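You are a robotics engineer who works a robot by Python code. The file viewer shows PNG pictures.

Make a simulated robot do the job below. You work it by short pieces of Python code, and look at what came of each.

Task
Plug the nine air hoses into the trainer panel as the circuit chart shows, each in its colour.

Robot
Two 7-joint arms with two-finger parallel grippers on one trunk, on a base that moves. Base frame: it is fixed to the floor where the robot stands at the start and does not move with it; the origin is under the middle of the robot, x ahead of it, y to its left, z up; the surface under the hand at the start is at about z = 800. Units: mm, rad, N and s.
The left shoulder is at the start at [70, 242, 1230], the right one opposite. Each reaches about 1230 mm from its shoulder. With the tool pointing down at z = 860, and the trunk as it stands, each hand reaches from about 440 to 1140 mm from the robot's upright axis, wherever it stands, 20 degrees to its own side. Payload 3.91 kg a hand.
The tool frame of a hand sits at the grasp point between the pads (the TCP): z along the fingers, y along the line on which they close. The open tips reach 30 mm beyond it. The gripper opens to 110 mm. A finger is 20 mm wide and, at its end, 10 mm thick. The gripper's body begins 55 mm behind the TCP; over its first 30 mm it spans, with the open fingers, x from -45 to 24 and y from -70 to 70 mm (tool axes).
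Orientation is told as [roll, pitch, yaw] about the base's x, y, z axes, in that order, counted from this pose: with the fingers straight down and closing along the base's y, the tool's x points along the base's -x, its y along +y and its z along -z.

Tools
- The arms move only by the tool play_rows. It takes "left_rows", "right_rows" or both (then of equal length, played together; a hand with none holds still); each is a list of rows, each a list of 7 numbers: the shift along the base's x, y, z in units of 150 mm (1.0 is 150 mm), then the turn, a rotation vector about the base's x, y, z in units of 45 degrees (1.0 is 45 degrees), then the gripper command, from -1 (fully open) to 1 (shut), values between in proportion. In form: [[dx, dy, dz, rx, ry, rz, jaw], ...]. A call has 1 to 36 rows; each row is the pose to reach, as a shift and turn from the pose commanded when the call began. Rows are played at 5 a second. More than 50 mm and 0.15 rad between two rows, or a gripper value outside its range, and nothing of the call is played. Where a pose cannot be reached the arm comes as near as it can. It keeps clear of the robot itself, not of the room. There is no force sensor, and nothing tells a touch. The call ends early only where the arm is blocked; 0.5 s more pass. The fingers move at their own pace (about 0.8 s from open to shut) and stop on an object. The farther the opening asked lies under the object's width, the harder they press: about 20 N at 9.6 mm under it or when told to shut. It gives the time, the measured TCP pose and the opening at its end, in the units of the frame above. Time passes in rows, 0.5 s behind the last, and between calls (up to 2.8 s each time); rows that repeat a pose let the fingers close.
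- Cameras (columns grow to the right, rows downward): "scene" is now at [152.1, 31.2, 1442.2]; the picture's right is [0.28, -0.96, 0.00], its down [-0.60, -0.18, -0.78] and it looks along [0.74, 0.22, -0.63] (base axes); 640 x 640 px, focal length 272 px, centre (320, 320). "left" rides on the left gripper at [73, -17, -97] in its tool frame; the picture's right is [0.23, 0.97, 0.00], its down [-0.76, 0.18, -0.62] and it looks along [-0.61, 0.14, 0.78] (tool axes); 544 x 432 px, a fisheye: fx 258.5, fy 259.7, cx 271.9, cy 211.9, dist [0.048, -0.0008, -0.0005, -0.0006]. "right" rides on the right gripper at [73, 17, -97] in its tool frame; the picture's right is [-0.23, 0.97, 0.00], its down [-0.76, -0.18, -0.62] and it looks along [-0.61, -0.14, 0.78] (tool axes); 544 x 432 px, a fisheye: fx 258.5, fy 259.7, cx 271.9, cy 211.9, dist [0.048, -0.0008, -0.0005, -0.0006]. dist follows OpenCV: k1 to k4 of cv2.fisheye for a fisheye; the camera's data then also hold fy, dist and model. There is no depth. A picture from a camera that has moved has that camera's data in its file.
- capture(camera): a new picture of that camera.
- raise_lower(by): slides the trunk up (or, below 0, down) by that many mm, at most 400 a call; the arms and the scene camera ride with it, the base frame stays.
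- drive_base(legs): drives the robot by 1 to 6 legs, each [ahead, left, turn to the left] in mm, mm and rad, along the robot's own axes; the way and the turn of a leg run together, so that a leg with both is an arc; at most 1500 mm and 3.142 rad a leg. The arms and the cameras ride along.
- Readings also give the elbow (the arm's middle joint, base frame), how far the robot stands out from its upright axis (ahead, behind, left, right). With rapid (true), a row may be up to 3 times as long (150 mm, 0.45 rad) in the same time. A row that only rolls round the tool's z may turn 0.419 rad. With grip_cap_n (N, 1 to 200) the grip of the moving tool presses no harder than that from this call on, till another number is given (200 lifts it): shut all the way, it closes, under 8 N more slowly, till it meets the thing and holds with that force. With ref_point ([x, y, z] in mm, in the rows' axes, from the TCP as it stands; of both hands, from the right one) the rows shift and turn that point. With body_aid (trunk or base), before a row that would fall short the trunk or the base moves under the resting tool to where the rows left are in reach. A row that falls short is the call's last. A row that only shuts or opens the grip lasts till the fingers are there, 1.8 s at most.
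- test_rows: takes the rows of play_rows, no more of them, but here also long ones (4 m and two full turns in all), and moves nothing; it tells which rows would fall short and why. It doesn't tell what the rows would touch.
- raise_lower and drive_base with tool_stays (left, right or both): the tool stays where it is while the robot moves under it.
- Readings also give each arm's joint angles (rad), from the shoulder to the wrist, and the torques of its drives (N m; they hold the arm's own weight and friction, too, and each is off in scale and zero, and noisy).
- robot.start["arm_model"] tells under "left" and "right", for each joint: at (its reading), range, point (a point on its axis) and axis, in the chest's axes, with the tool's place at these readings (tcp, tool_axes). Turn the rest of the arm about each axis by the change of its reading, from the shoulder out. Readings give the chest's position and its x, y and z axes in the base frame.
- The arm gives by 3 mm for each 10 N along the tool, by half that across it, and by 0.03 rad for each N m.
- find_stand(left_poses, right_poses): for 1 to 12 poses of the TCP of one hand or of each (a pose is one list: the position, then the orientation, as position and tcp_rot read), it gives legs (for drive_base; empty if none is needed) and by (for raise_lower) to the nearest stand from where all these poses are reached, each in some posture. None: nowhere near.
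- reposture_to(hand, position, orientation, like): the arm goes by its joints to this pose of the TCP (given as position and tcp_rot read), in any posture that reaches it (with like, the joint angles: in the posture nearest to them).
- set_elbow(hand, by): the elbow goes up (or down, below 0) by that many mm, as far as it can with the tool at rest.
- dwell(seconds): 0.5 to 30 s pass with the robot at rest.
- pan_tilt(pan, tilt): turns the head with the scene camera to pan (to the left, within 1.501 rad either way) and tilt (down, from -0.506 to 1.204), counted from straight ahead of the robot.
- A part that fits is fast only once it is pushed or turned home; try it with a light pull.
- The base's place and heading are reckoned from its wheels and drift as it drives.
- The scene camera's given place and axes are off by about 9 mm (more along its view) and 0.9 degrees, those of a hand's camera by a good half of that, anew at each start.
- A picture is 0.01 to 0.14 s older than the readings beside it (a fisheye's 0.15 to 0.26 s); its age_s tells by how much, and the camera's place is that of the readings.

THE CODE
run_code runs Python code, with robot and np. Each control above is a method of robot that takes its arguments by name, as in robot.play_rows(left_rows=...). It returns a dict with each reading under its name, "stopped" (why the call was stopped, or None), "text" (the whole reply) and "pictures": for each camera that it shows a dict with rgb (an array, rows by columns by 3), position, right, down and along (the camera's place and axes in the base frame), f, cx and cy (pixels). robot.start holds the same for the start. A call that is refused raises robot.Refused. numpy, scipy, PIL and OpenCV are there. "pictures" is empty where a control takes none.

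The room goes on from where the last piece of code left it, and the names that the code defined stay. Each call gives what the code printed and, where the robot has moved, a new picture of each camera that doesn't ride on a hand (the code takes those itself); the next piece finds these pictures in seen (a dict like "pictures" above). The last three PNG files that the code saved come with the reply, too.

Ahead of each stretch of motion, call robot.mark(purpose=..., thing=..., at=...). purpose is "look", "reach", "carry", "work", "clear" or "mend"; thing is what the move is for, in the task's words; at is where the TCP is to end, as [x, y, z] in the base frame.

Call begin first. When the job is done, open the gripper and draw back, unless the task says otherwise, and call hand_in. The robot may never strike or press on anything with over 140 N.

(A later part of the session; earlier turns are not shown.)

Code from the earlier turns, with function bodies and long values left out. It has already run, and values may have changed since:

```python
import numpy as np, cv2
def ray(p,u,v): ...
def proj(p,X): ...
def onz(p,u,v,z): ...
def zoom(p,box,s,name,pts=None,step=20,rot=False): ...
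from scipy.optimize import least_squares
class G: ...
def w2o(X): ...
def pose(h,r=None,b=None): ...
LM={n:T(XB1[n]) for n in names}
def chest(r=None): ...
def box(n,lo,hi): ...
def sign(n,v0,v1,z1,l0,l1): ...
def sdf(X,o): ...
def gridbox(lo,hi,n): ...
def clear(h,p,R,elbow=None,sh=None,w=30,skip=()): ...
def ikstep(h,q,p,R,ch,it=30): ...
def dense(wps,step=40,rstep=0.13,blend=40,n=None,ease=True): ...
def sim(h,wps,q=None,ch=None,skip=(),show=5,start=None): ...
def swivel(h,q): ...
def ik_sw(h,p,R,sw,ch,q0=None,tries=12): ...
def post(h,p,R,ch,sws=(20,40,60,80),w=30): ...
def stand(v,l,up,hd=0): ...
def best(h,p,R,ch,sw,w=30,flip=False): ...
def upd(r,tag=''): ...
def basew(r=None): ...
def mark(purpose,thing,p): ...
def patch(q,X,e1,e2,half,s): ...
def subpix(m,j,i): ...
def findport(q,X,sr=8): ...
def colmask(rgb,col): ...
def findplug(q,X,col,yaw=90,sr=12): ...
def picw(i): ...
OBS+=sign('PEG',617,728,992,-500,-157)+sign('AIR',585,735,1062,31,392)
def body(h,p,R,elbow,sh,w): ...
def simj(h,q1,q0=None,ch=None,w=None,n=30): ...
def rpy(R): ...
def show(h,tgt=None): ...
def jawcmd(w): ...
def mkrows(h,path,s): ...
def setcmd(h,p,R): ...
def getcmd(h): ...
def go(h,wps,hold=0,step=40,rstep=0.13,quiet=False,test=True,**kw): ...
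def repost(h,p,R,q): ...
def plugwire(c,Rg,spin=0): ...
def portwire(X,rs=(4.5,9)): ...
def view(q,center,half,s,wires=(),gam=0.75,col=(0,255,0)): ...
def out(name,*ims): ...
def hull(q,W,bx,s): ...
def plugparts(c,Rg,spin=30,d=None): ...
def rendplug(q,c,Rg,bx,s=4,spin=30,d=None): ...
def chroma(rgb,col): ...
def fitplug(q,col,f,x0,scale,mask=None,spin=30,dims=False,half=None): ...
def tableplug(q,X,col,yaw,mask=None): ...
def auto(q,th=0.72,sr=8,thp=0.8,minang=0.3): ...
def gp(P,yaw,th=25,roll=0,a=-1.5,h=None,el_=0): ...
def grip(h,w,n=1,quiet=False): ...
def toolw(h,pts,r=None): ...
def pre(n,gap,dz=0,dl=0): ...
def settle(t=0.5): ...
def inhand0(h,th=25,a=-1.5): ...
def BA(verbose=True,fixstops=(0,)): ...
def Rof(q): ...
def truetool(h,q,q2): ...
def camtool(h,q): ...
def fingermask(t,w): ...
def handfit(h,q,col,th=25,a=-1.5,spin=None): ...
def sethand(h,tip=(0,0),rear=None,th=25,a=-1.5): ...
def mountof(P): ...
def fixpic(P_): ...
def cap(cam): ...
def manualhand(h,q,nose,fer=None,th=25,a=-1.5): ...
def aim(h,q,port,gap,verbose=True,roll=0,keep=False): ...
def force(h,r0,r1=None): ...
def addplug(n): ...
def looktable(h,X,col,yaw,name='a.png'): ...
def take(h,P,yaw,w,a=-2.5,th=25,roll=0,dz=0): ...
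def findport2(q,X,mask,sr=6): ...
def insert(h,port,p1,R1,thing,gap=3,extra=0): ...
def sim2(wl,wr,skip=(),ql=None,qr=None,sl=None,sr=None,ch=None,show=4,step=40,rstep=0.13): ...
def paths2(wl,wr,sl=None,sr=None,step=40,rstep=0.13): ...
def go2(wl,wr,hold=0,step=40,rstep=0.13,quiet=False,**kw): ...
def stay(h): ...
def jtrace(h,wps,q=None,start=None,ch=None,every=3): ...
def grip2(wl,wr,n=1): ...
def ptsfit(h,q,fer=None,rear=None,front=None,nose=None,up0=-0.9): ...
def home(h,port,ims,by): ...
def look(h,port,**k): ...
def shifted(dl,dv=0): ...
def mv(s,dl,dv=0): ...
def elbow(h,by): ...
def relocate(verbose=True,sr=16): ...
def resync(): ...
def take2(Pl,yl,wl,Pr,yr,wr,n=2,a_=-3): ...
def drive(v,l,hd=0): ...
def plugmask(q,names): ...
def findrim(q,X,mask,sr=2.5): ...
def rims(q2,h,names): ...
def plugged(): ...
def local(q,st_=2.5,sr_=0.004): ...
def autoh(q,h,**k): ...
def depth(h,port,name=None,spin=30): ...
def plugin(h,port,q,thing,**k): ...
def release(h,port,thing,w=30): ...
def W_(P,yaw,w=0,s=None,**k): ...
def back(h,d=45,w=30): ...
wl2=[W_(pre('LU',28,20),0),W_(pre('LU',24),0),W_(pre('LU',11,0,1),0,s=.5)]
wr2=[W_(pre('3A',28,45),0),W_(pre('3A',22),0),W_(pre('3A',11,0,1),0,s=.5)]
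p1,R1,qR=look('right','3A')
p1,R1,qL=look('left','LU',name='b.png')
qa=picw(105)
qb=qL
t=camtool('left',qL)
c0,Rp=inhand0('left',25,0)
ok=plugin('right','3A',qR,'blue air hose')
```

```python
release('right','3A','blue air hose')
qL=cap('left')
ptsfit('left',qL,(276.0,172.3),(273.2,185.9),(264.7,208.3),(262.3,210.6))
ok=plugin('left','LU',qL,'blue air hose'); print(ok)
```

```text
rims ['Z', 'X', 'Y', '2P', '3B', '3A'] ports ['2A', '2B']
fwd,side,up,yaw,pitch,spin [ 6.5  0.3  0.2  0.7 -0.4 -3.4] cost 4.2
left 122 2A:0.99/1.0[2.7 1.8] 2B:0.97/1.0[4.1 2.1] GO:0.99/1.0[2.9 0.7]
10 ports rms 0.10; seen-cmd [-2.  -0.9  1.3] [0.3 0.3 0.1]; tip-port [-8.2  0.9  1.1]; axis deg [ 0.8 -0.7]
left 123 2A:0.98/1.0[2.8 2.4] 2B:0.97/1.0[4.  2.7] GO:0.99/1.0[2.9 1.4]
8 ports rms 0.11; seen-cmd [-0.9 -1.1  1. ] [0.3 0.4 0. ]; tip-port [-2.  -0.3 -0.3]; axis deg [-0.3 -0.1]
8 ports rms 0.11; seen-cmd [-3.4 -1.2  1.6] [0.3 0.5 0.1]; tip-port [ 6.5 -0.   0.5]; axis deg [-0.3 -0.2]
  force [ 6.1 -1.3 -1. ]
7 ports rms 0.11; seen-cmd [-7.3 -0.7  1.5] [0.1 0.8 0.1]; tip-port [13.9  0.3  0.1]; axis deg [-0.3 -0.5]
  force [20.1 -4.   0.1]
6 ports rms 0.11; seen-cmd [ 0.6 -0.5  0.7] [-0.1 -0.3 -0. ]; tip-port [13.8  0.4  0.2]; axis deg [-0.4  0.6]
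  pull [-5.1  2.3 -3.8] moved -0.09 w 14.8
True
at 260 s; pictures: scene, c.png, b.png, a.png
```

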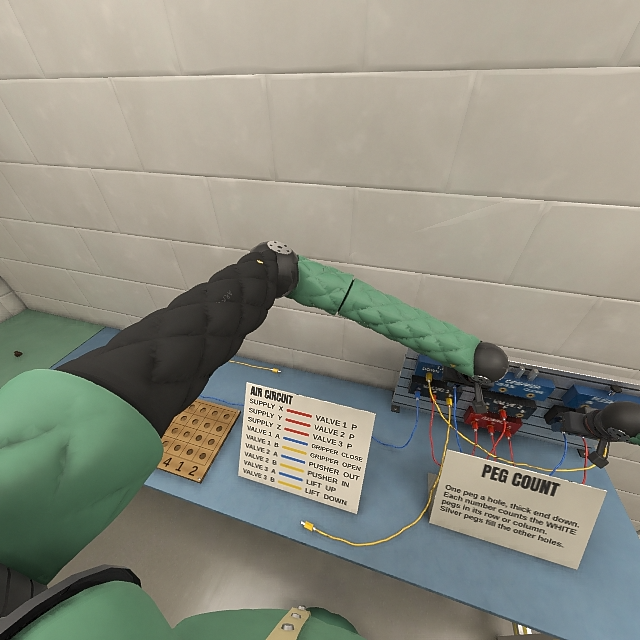

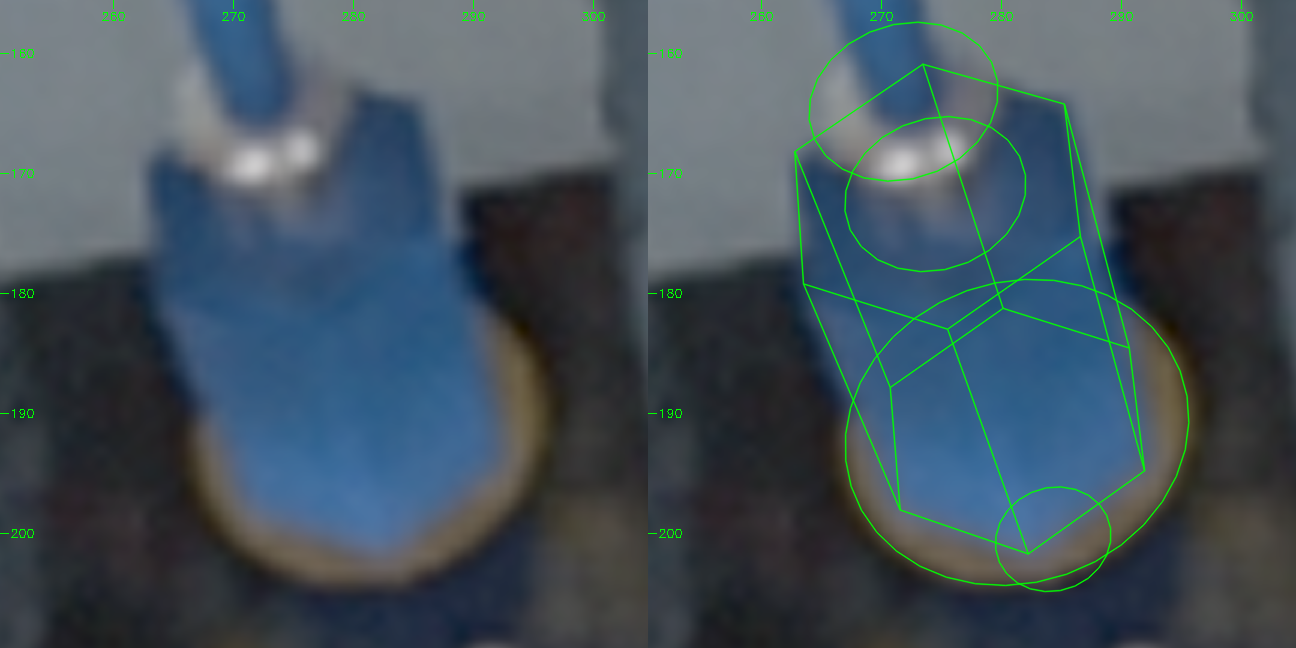

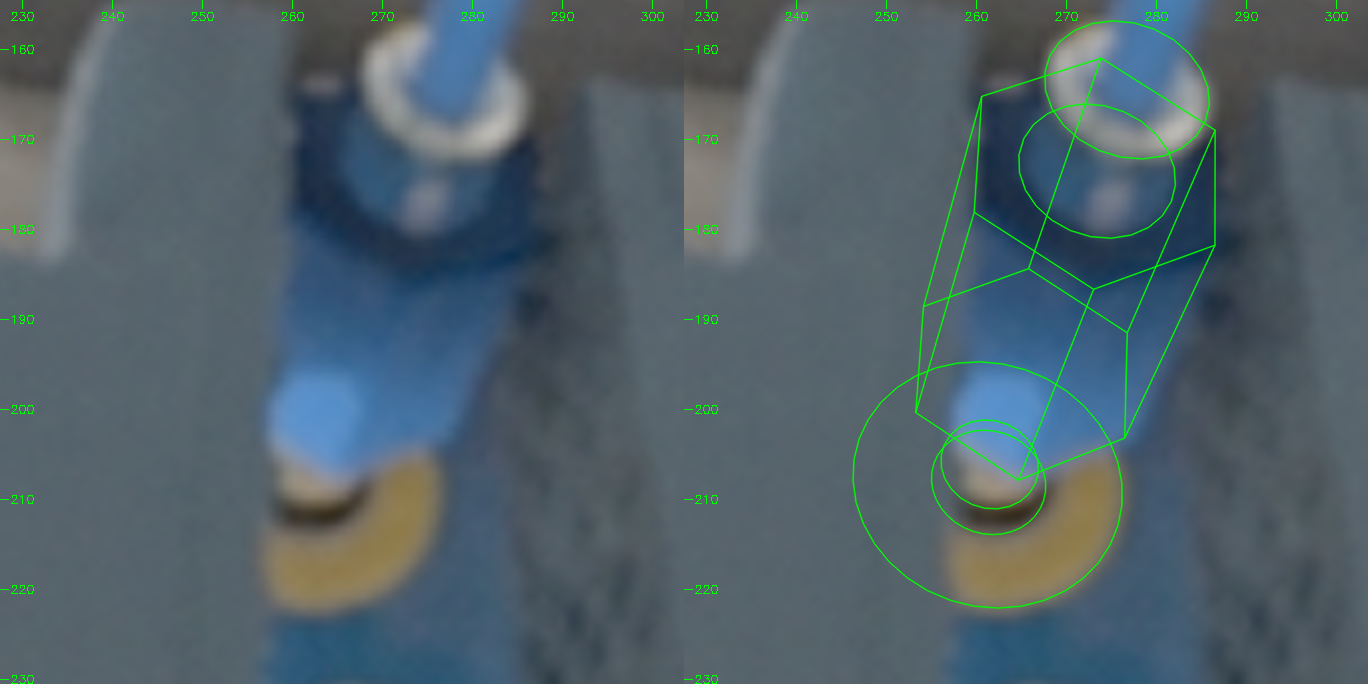

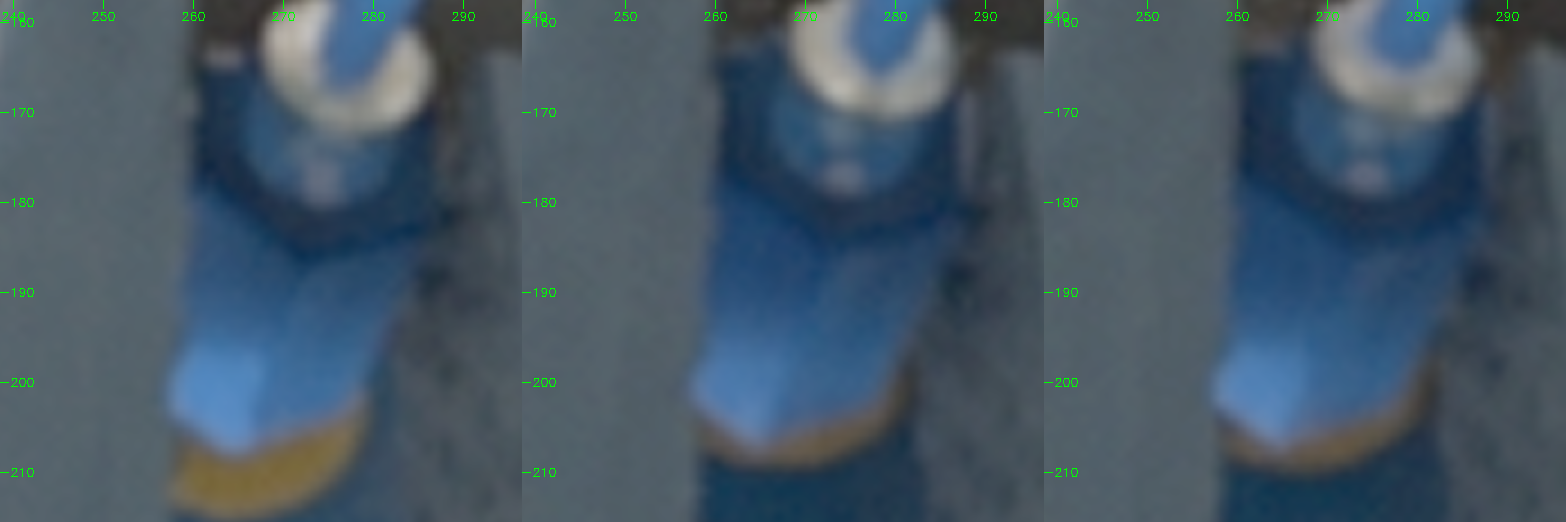

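```python
release('left','LU','blue air hose')
for o in OBS:
    if o[0] in('pegs','board','AIR','PEG') or 'AIR' in o[0]: print(o)
ids=[i for i,p in enumerate(G.pics) if p['cam']=='left']
for i in ids:
    q=picw(i); uv=proj(q,np.array([745,860,850.])); d=np.linalg.norm(np.array(q['position'])-[745,860,850])
    if d<420: print(i,np.round(q['position']),np.round(uv),round(d))
```

```text
rims ['1A', '1P', '1B', '2P', 'LU'] ports ['2A', '2B', 'GO']
('pegs', array([660. , 967.5, 837.5]), array([115. , 152.5,  37.5]), array([[1., 0., 0.],
       [0., 1., 0.],
       [0., 0., 1.]]))
('board', array([654., 631., 806.]), array([126., 147.,   6.]), array([[1., 0., 0.],
       [0., 1., 0.],
       [0., 0., 1.]]))
('PEG', array([ 673.5, -328.5,  897. ]), array([  3.        , 171.5       , 110.02386105]), array([[ 0.86344907,  0.        ,  0.50443603],
       [ 0.        ,  1.        ,  0.        ],
       [-0.50443603,  0.        ,  0.86344907]]))
('AIR', array([661. , 211.5, 932. ]), array([  3.       , 180.5      , 150.0833102]), array([[ 0.86618559,  0.        ,  0.49972245],
       [ 0.        ,  1.        ,  0.        ],
       [-0.49972245,  0.        ,  0.86618559]]))
('AIRfoot', array([671. , 211.5, 802. ]), array([ 86. , 180.5,   2. ]), array([[1., 0., 0.],
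       [0., 1., 0.],
       [0., 0., 1.]]))
('AIRprop', array([707.5, 211.5, 872.5]), array([ 32.5, 120.5,  72.5]), array([[1., 0., 0.],
       [0., 1., 0.],
       [0., 0., 1.]]))
71 [866. 855. 920.] [579. 113.] 140
110 [956. 761. 921.] [514. 232.] 244
at 261 s; pictures: scene, c.png
```

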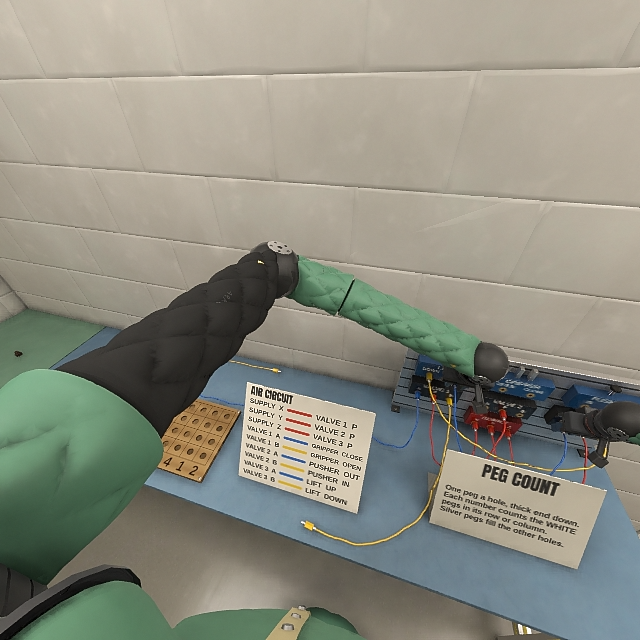

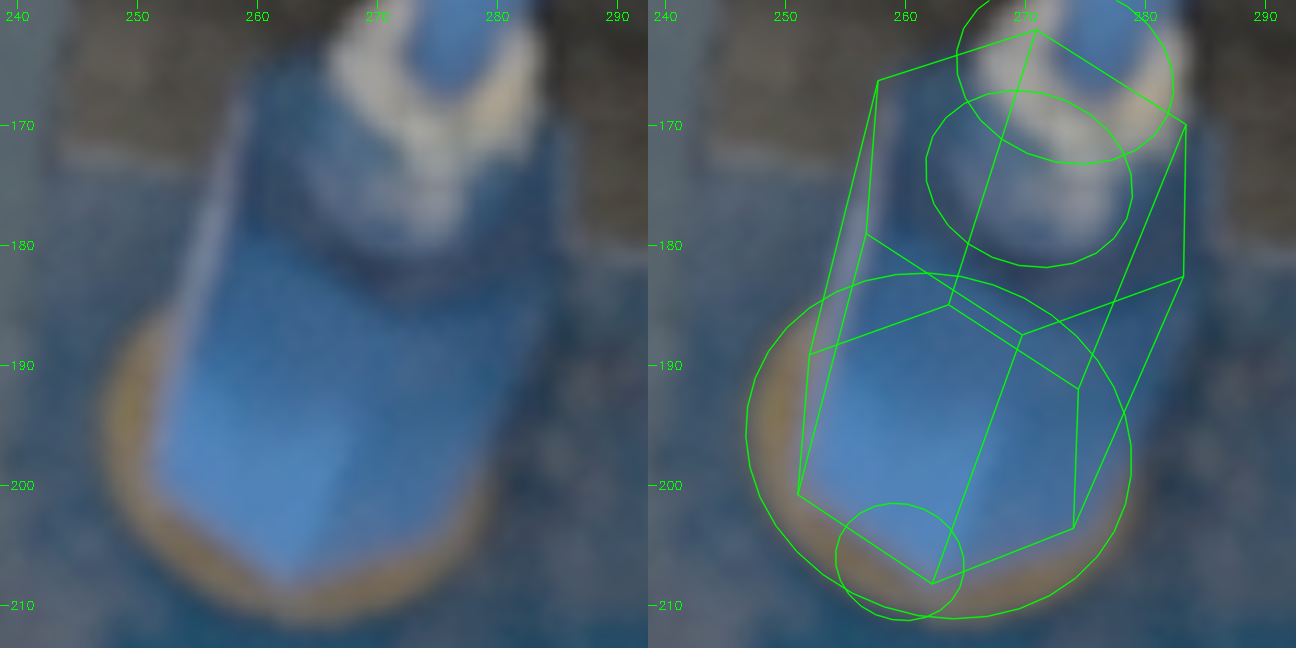

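```python
q=picw(110)
im=np.clip(255*(q['rgb']/255.)**0.8,0,255).astype(np.uint8)
zoom(im,(364,130,544,310),6,'a.png',step=10)
q2=picw(71); im=np.clip(255*(q2['rgb']/255.)**0.8,0,255).astype(np.uint8)
zoom(im,(300,20,544,320),4,'b.png',step=20)
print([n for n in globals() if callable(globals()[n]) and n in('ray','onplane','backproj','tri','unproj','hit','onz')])
```

```text
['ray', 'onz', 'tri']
at 261 s; pictures: a.png, b.png
```

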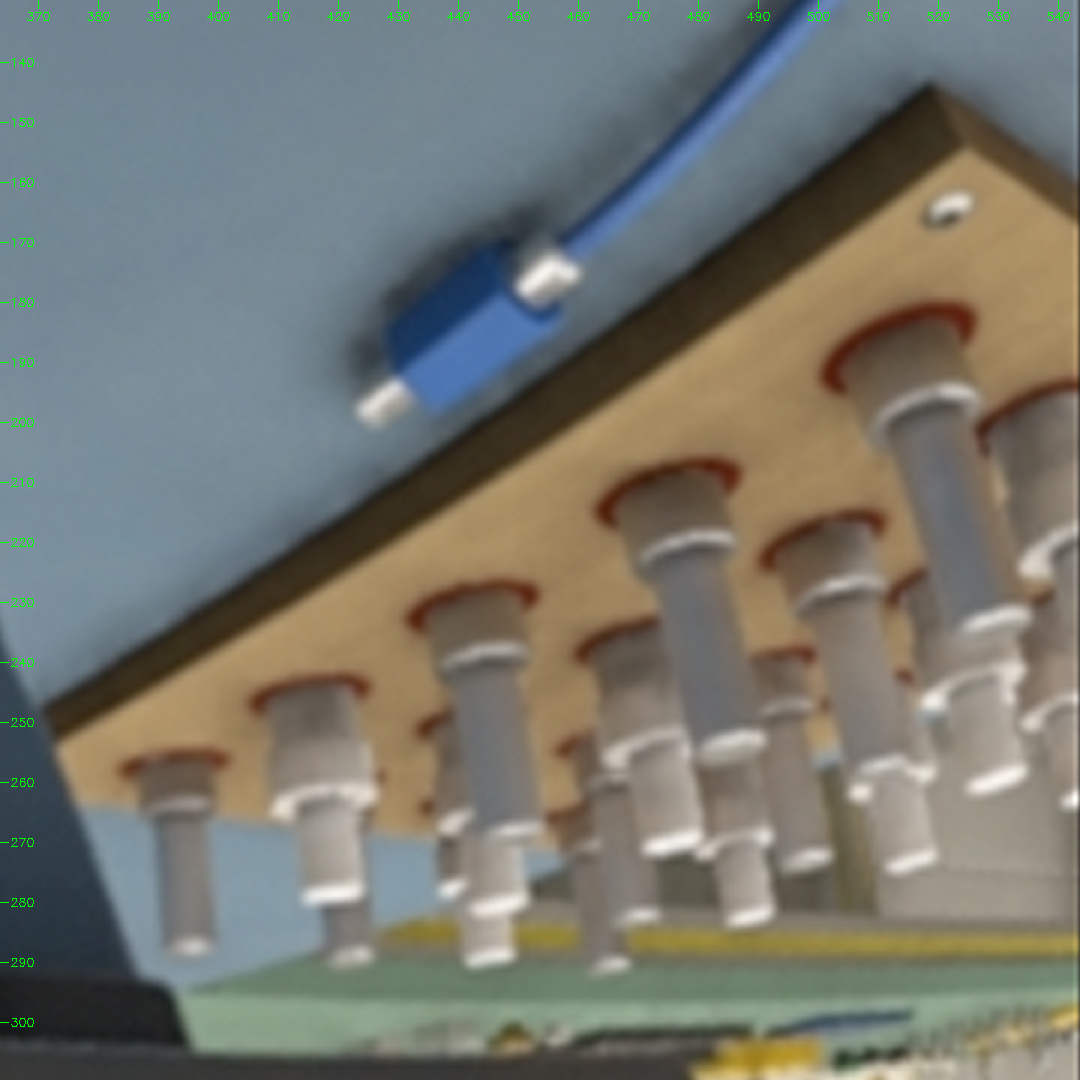

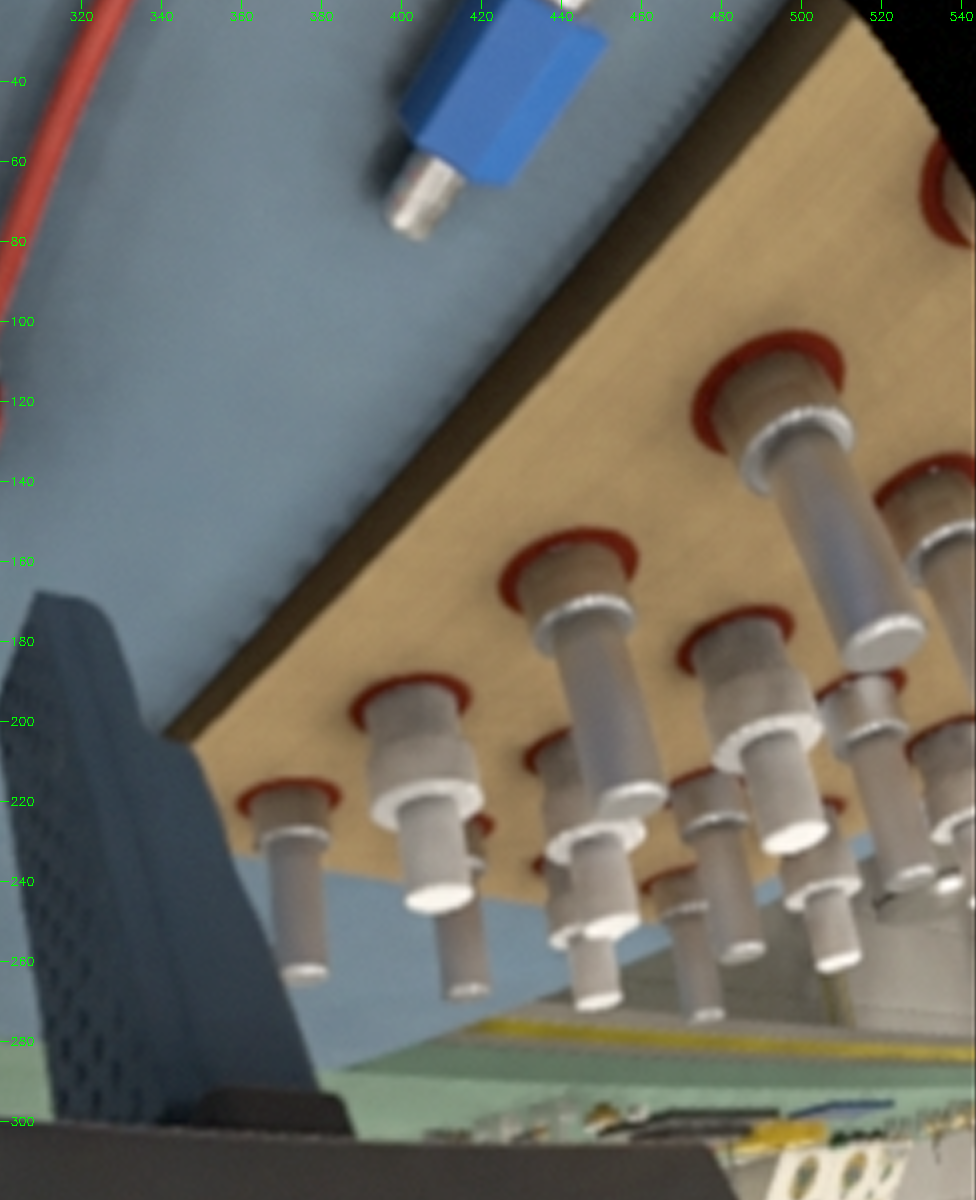

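```python
def ua(x,y): return np.array([364+x/6,130+y/6])
def ub(x,y): return np.array([300+x/4,20+y/4])
def tri2(qa,a,qb,b):
    r=least_squares(lambda X:np.r_[proj(qa,X)-a,proj(qb,X)-b],[750,900,850]); return np.round(r.x,1),round(r.cost,2)
for a,b in[((732,742),(884,641)),((517,829),(632,799)),((333,894),(439,898)),((190,946),(305,972))]:
    print(tri2(q,ua(*a),q2,ub(*b)))
def pl_(qq,uv,z): 
    r=least_squares(lambda X:proj(qq,np.r_[X,z])-uv,[780,900]); return np.round(r.x,1)
print('edge',[pl_(q,ua(*p),799.6) for p in[(932,84),(500,395),(50,705)]],[pl_(q2,ub(*p),799.6) for p in[(800,0),(500,355),(165,733)]])
print('peg0 base',pl_(q,ua(900,350),809.5))
print(tableplug(q,LM['B1l'],'B',90))
```

```text
(array([723. , 907.3, 848.4]), np.float64(2.77))
(array([720.7, 959.8, 847.5]), np.float64(4.0))
(array([ 732.3, 1000.4,  851.6]), np.float64(3.19))
(array([ 737.2, 1041.2,  854.8]), np.float64(1.83))
edge [array([766.3, 819.3]), array([770. , 901.8]), array([ 766.4, 1045. ])] [array([767.2, 858. ]), array([768.9, 924.4]), array([ 768.4, 1046.8])]
peg0 base [730.2 853.3]
(array([800.23356349, 880.21395458, 807.        ]), np.float64(89.16861689852027), np.float64(1.0161277215352664))
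at 261 s; pictures: none, as the robot has not moved
```

```python
OBS[:]=[o for o in OBS if o[0]!='pegs']+[box('pegs',[545,835,800],[746,1090,857]),box('board',[545,815,800],[770,1110,811])]
LM['B1l']=np.array([800.,880,807]); A=LM['B1l']
l0=basew()[1]; print(basew())
wl0=[back('left'),W_([845,-120,1160],15,30),W_([830,190,1150],65,30)]
wr0=[back('right'),W_([835,-470,1130],-15,30),W_([840,-340,1150],-50,30)]
r0=sim2(wl0,wr0,show=5,step=48)
for L in(560,640,720):
    d=L-l0; ch=shifted(d); print('--- stand',L)
    sl=mv(r0[2],d); sr=mv(r0[3],d)
    wl=[W_(A+[5,-10,200],88,28),W_(A+[0,0,40],90,28),W_(A,90,28)]
    r=sim2(wl,[sr]*3,ql=r0[0],qr=r0[1],sl=sl,sr=sr,ch=ch,show=4)
    wl=[W_(A+[15,40,50],88),W_(A+[45,200,60],86),W_(A+[55,380,60],86),W_(A+[55,380,60],86)]
    B=np.array([825,595,807.])
    wr=[sr,W_(B+[0,-60,300],-80,30),W_(B+[0,0,40],-90,30),W_(B,-90,30)]
    r=sim2(wl,wr,ql=r[0],qr=r[1],sl=r[2],sr=r[3],ch=ch,show=5)
```

```text
[1.65939171e+02 4.71696285e+01 6.71964491e-03]
left q [ 1.56  0.66 -1.81  2.08 -1.93  1.72 -0.56] err 0.2 lim 0.29 | finger/plugLU 6@0, finger/top 12@0, housing/gadget 23@0, finger/gadget 29@0, finger/plugLD 36@0
right q [ 1.69  1.1  -1.97  2.16 -2.1   1.48 -1.12] err 0.2 lim 0.34 | finger/plug3A 6@0, finger/valve 13@0, finger/plug3P 17@0, housing/top 17@0, housing/gadget 35@0
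rows 13 arm-arm (178, 'wrist', 'wrist', 4) plug distance 330 526
--- stand 560
left q [ 1.18  0.76 -1.99  1.73 -2.2   1.38 -0.33] err 0.1 lim 0.29 | finger/table 2@12, finger/board 6@12, housing/pegs 12@12, finger/pegs 25@11
right q [ 1.69  1.1  -1.97  2.16 -2.1   1.48 -1.12] err 0.1 lim 0.35 | finger/AIR 113@0, housing/wall 144@0, housing/AIR 152@0, finger/wall 156@0
rows 13 arm-arm (253, 'cam', 'cam', 0) plug distance 536 783
left q [ 1.29  1.14 -2.01  1.47 -2.11  1.06 -0.99] err 0.2 lim 0.55 | finger/board 12@0, finger/table 12@0, housing/pegs 21@0, finger/pegs 30@0, housing/board 67@0
right q [ 1.16  0.16 -1.95  1.42 -2.01  1.54 -0.12] err 0.1 lim 0.24 | finger/table 2@20, finger/board 19@20, forearm/AIR 41@20, housing/board 57@20, housing/table 70@20
rows 21 arm-arm (263, 'wrist', 'cam', 12) plug distance 593 794
--- stand 640
left q [ 1.17  0.65 -1.97  1.72 -2.18  1.43 -0.25] err 0.2 lim 0.29 | finger/table 2@10, finger/board 6@10, housing/pegs 12@10, finger/pegs 25@9
right q [ 1.69  1.1  -1.97  2.16 -2.1   1.48 -1.12] err 0.1 lim 0.35 | finger/AIR 113@0, housing/wall 144@0, housing/AIR 152@0, finger/wall 156@0
rows 11 arm-arm (251, 'cam', 'cam', 0) plug distance 533 712
left q [ 1.3   1.09 -2.02  1.57 -2.15  1.13 -0.85] err 0.1 lim 0.55 | finger/board 11@0, finger/table 12@0, housing/pegs 21@0, finger/pegs 30@0, housing/board 67@0
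right q [ 1.18  0.29 -1.97  1.52 -2.04  1.51 -0.14] err 0.1 lim 0.26 | finger/table 2@18, finger/board 19@18, forearm/AIR 47@18, housing/board 57@18, housing/table 70@18
rows 19 arm-arm (263, 'wrist', 'cam', 9) plug distance 593 721
--- stand 720
left q [ 1.16  0.52 -1.96  1.68 -2.14  1.48 -0.18] err 0.1 lim 0.29 | finger/table 2@10, finger/board 6@10, housing/pegs 12@10, finger/pegs 25@9
right q [ 1.69  1.1  -1.97  2.16 -2.1   1.48 -1.12] err 0.1 lim 0.35 | finger/AIR 113@0, housing/wall 144@0, housing/AIR 152@0, finger/wall 156@0
rows 11 arm-arm (243, 'wrist', 'cam', 3) plug distance 527 643
left q [ 1.3   1.02 -2.02  1.64 -2.16  1.21 -0.73] err 0.1 lim 0.51 | finger/board 11@0, finger/table 12@0, housing/pegs 21@0, finger/pegs 30@0, housing/board 67@0
right q [ 1.19  0.42 -1.98  1.6  -2.08  1.48 -0.18] err 0.1 lim 0.29 | finger/table 2@16, finger/board 19@16, forearm/AIR 55@16, housing/board 57@16, housing/table 70@16
rows 17 arm-arm (261, 'wrist', 'cam', 7) plug distance 592 664
at 261 s; pictures: none, as the robot has not moved
```

```python
mark('clear','blue air hose',wl0[-1][0])
go2(wl0,wr0,step=48)
d=720-basew()[1]
mark('reach','blue air hose',wl0[-1][0]+[0,d,0])
drive(166,720)
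s,pl,pr=relocate(sr=20); print(G.last['stopped'] if 'stopped' in G.last else None)
out('a.png',pl['rgb'],pr['rgb'])
```

```text
left t=264.5 p=[ 824.7  178.4 1176.4] w=29.8 q=[ 1.56  0.65 -1.81  2.09 -1.93  1.74 -0.54] sw=8 elbow=[ 687.  588. 1460.] trunk=1474.1 err=[0.7 1.3 0.5] [0.04 0.27 0.14]
right t=264.5 p=[ 828.3 -329.  1175.8] w=29.3 q=[ 1.68  1.12 -1.96  2.18 -2.11  1.48 -1.13] sw=11 elbow=[ 500. -668. 1490.] trunk=1474.1 err=[-2.5  0.1 -0.1] [-0.16  0.13  0.04]
base [1.64065e+02 7.13629e+02 1.90000e-02]
scene 128 B1l:0.88[-2.   5.3 -1.1] Y3l:0.96[-2.6  9.1 -2. ] Y3r:0.98[1.6 7.1 1.2]
left 129 Y3l:0.96[-2.3 11.8 -1.1]
right 130 B1r:0.93[4.6 0.6 0.4]
base [1.64907e+02 7.14588e+02 9.00000e-03] n 5 rms px 0.91
None
at 269 s; pictures: scene, a.png
```

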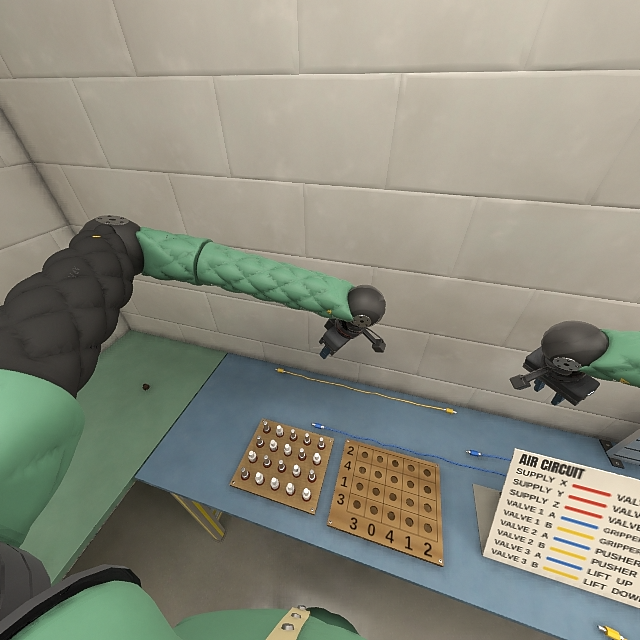

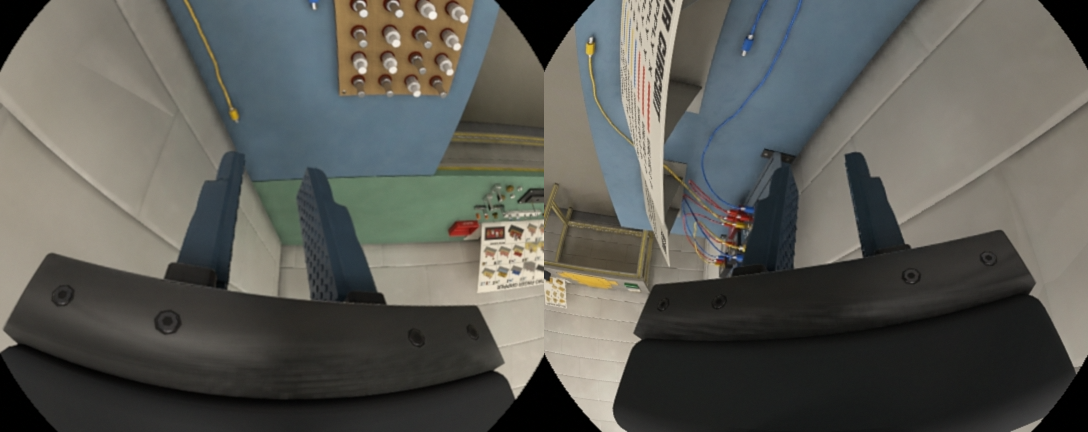

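```python
pts=[proj(s,LM[n]) for n in['h1','h2','h3','h4','sc1','sc2','sc3','sc4','sc5','airTL','airBL','B1l','Y3l','Y3r','B2l']]
zoom(s,(220,350,540,590),4.5,'a.png',pts=np.array(pts))
for q_,n in((pl,'left'),(pr,'right')):
    print(n,[(k,np.round(proj(q_,LM[k]),1)) for k in ('B1l','Y3l','B1r')])
```

```text
left [('B1l', array([313.1,  -7.2])), ('Y3l', array([233.8, 112.7])), ('B1r', array([ 202. , -299.6]))]
right [('B1l', array([ 431.5, -257.6])), ('Y3l', array([ 567. , -194.7])), ('B1r', array([203.4,  42.1]))]
at 269 s; pictures: a.png
```

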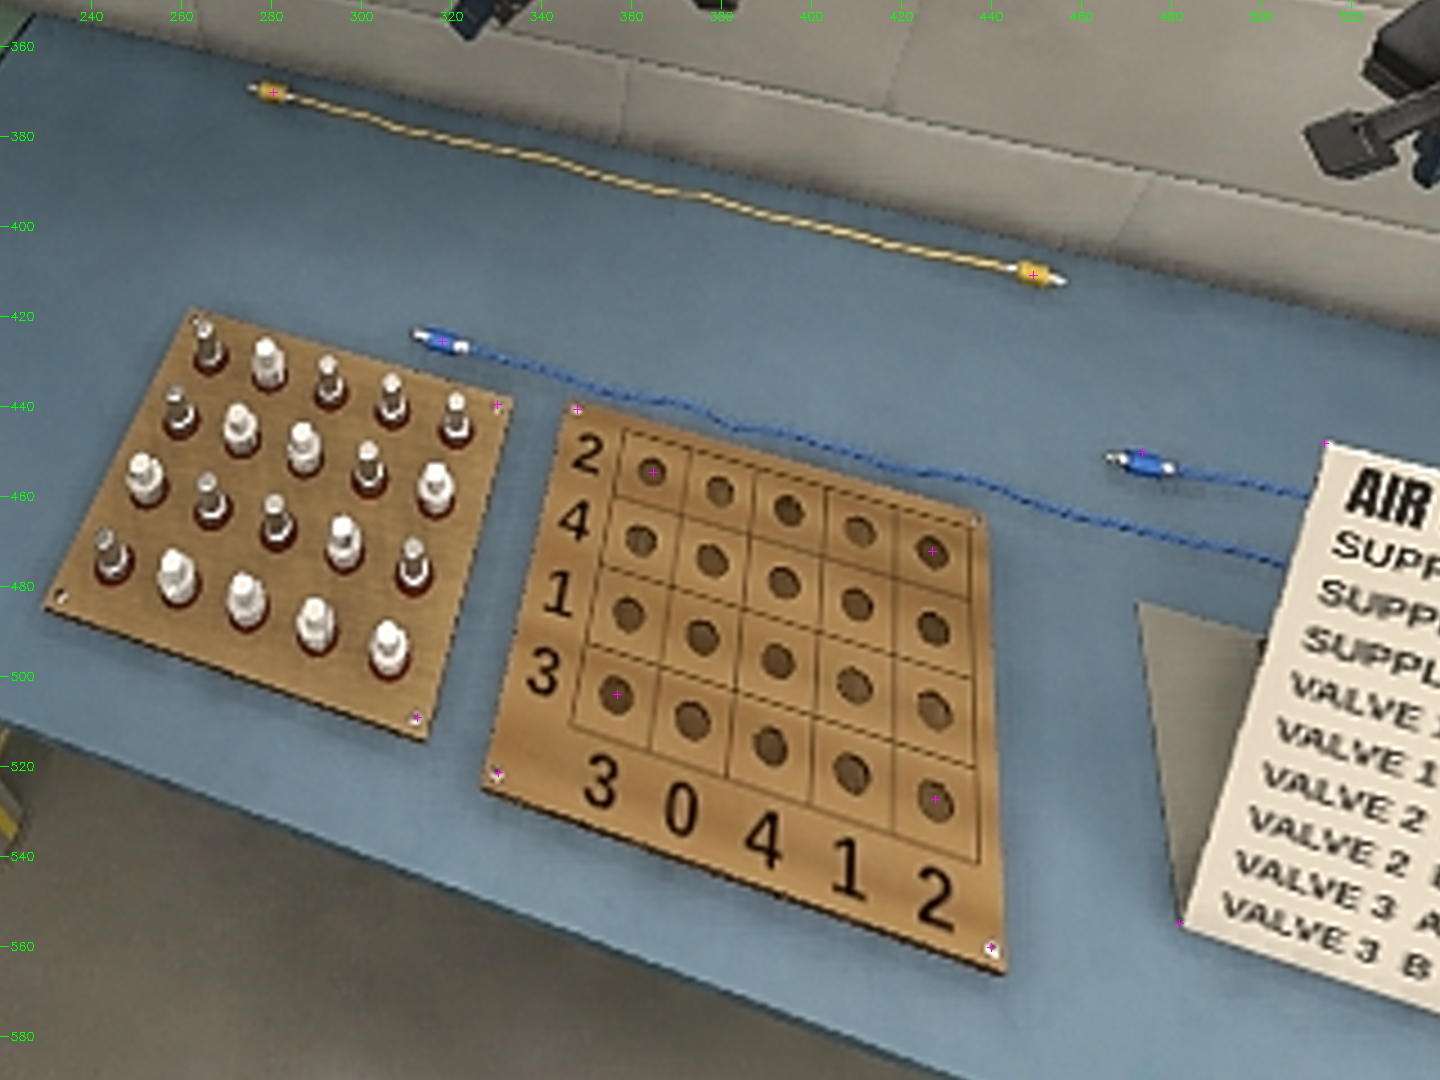

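```python
A=LM['B1l']
w=[W_(A+[8,-5,160],88,28),W_(A+[2,0,40],89,28)]
sim('left',w)
mark('reach','blue air hose',gp(A,89)[0])
go('left',w,hold=2); resync()
P,yw=looktable('left',A,'B',89)
```

```text
left q [ 1.19  0.54 -1.94  1.75 -2.13  1.53 -0.2 ] elbow [ 679. 1208. 1285.] err 0.3 | finger/pegs 28@15/16, finger/board 31@15/16, finger/table 42@15/16, housing/pegs 52@15/16, flange/pegs 96@15/16
left t=272.5 p=[801.3 864.2 872.3] w=27.7 q=[ 1.19  0.54 -1.93  1.76 -2.13  1.55 -0.19] sw=8 elbow=[ 674. 1213. 1282.] trunk=1474.1 err=[-0.4 -1.7 -0.6] [ 0.21  0.1  -0.12]
plug [798.7 879.3 807. ] yaw 90.2 cost 0.97 moved [-1.3 -0.7  0. ]
at 272 s; pictures: scene, a.png
```

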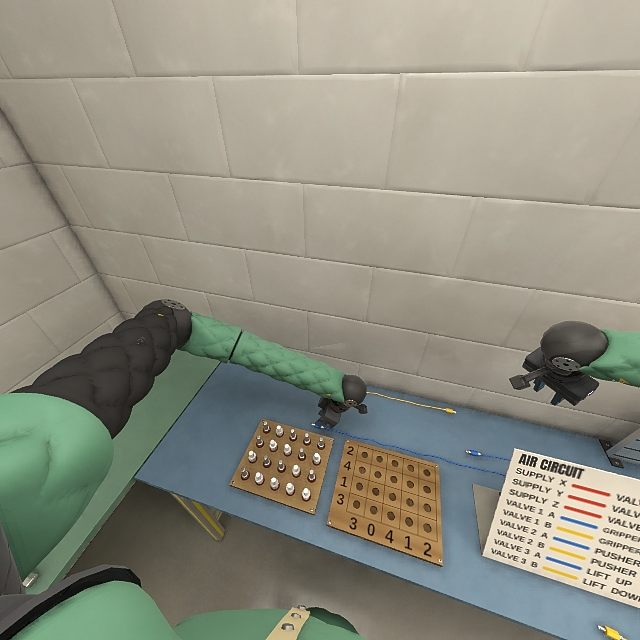

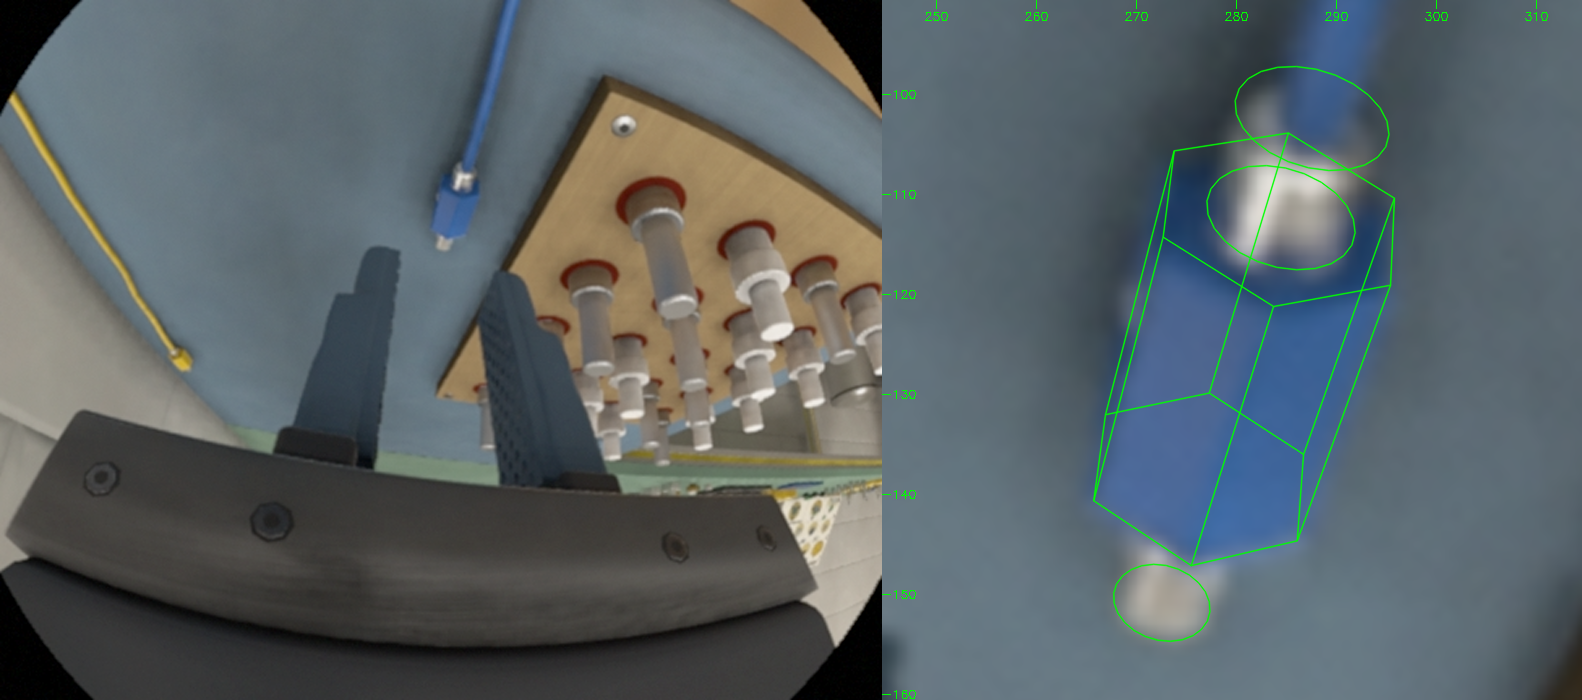

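```python
qq=picw(len(G.pics)-1) if G.pics[-1]['cam']=='left' else None
e=[pl_(qq,np.array(p)/1.621,799.6) for p in[(606,75),(520,232),(437,385)]]; print('edge',e)
pg=tri2(picw(110),ua(992,618),qq,np.array([678,305])/1.621); print('peg',pg)
assert max(x[0] for x in e)<771 and pg[0][2]<858
take('left',P+[1.5,0,0],yw,28,a=-3); G.still.discard('B1l'); G.still.discard('B1r'); PL=P.copy()
wl=[W_(PL+[15,30,50],88),W_(PL+[45,180,60],86),W_(PL+[58,350,60],86)]
B=np.array([822,578,807.])
wr=[W_([835,420,1160],-65,30),W_(B+[0,-30,280],-85,30),W_(B+[0,0,45],-90,30)]
r=sim2(wl,wr,show=6)
```

```text
edge [array([766.6, 818.2]), array([767.6, 893.9]), array([ 768.1, 1078.8])]
peg (array([732.1, 852.2, 852.5]), np.float64(0.03))
left t=273.3 p=[800.8 861.9 833.9] w=27.7 q=[ 1.15  0.52 -1.94  1.7  -2.16  1.51 -0.18] sw=8 elbow=[ 667. 1202. 1261.] trunk=1474.1 err=[ 0.6 -1.7  1. ] [ 0.15 -0.36 -0.28]
left t=273.9 p=[801.  861.9 834.3] w=14.6 q=[ 1.15  0.52 -1.94  1.7  -2.16  1.51 -0.18] sw=8 elbow=[ 669. 1200. 1263.] trunk=1474.1 err=[ 0.8 -1.8  1.4] [ 0.15 -0.36 -0.28]
left q [ 1.28  0.99 -1.99  1.66 -2.17  1.25 -0.69] err 0.1 lim 0.49 | finger/table 10@0, finger/board 15@0, housing/pegs 19@0, finger/pegs 34@0, housing/board 65@0, flange/pegs 67@0
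right q [ 1.24  0.48 -1.97  1.69 -2.06  1.52 -0.17] err 0.1 lim 0.29 | finger/board 38@13, finger/table 48@13, forearm/AIR 77@13, housing/board 102@13, finger/AIR 114@0, housing/table 115@13
rows 14 arm-arm (220, 'wrist', 'cam', 6) plug distance 553 648
at 274 s; pictures: scene
```

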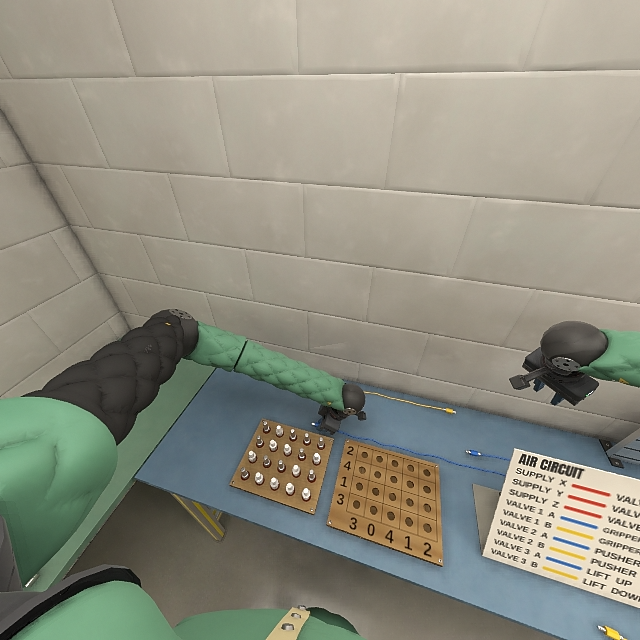

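```python
print('card foot',np.round(onz(pl,481,222,800)),np.round(onz(pl,543,219,800)))
X0=onz(pl,481,222,800); d=ray(pl,477,291); o=np.array(pl['position'])
for t in(1100,1200,1300,1400,1500): print(np.round(o+t*d),end=' ')
print()
sim('left',wl)
print('wall foot',np.round(onz(pl,282,245,800)),np.round(onz(pl,440,244,800)))
```

```text
card foot [ 153. 1704.  800.] [-213. 1703.  800.]
[ 241. 1696. 1080.] [ 190. 1781. 1067.] [ 139. 1866. 1054.] [  88. 1952. 1041.] [  37. 2037. 1028.] 
left q [ 1.28  0.99 -1.99  1.66 -2.17  1.25 -0.69] elbow [ 545. 1389. 1371.] err 0.3 | finger/table 19@0/20, finger/board 26@0/20, housing/pegs 28@0/20, finger/pegs 44@0/20, housing/board 74@0/20
wall foot [1033. 1909.  800.] [ 255. 1944.  800.]
at 274 s; pictures: none, as the robot has not moved
```

```python
mark('carry','blue air hose',wl[-1][0])
go2(wl,wr,hold=2,step=34); resync()
s=cap('scene'); q=cap('right')
full=cv2.resize(np.clip(255*(q['rgb']/255.)**0.75,0,255).astype(np.uint8),(1088,864),interpolation=cv2.INTER_CUBIC)
out('b.png',full)
P,yw=looktable('right',B,'B',-92)
```

```text
left t=278.6 p=[ 855.1 1211.7  894. ] w=14.6 q=[ 1.3   1.   -2.    1.69 -2.18  1.26 -0.67] sw=22 elbow=[ 535. 1397. 1373.] trunk=1473.9 err=[-0.5 -3.5  1.1] [-0.19 -0.04  0.  ]
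right t=278.6 p=[821.9 590.6 879.4] w=29.3 q=[ 1.24  0.5  -1.97  1.71 -2.06  1.52 -0.16] sw=10 elbow=[ 697.  249. 1300.] trunk=1473.9 err=[-0.1 -1.6  1.5] [-0.32  0.1  -0.15]
resync left
plug [813.1 582.3 807. ] yaw -94.0 cost 0.78 moved [-8.9  4.3  0. ]
at 279 s; pictures: scene, b.png, a.png
```

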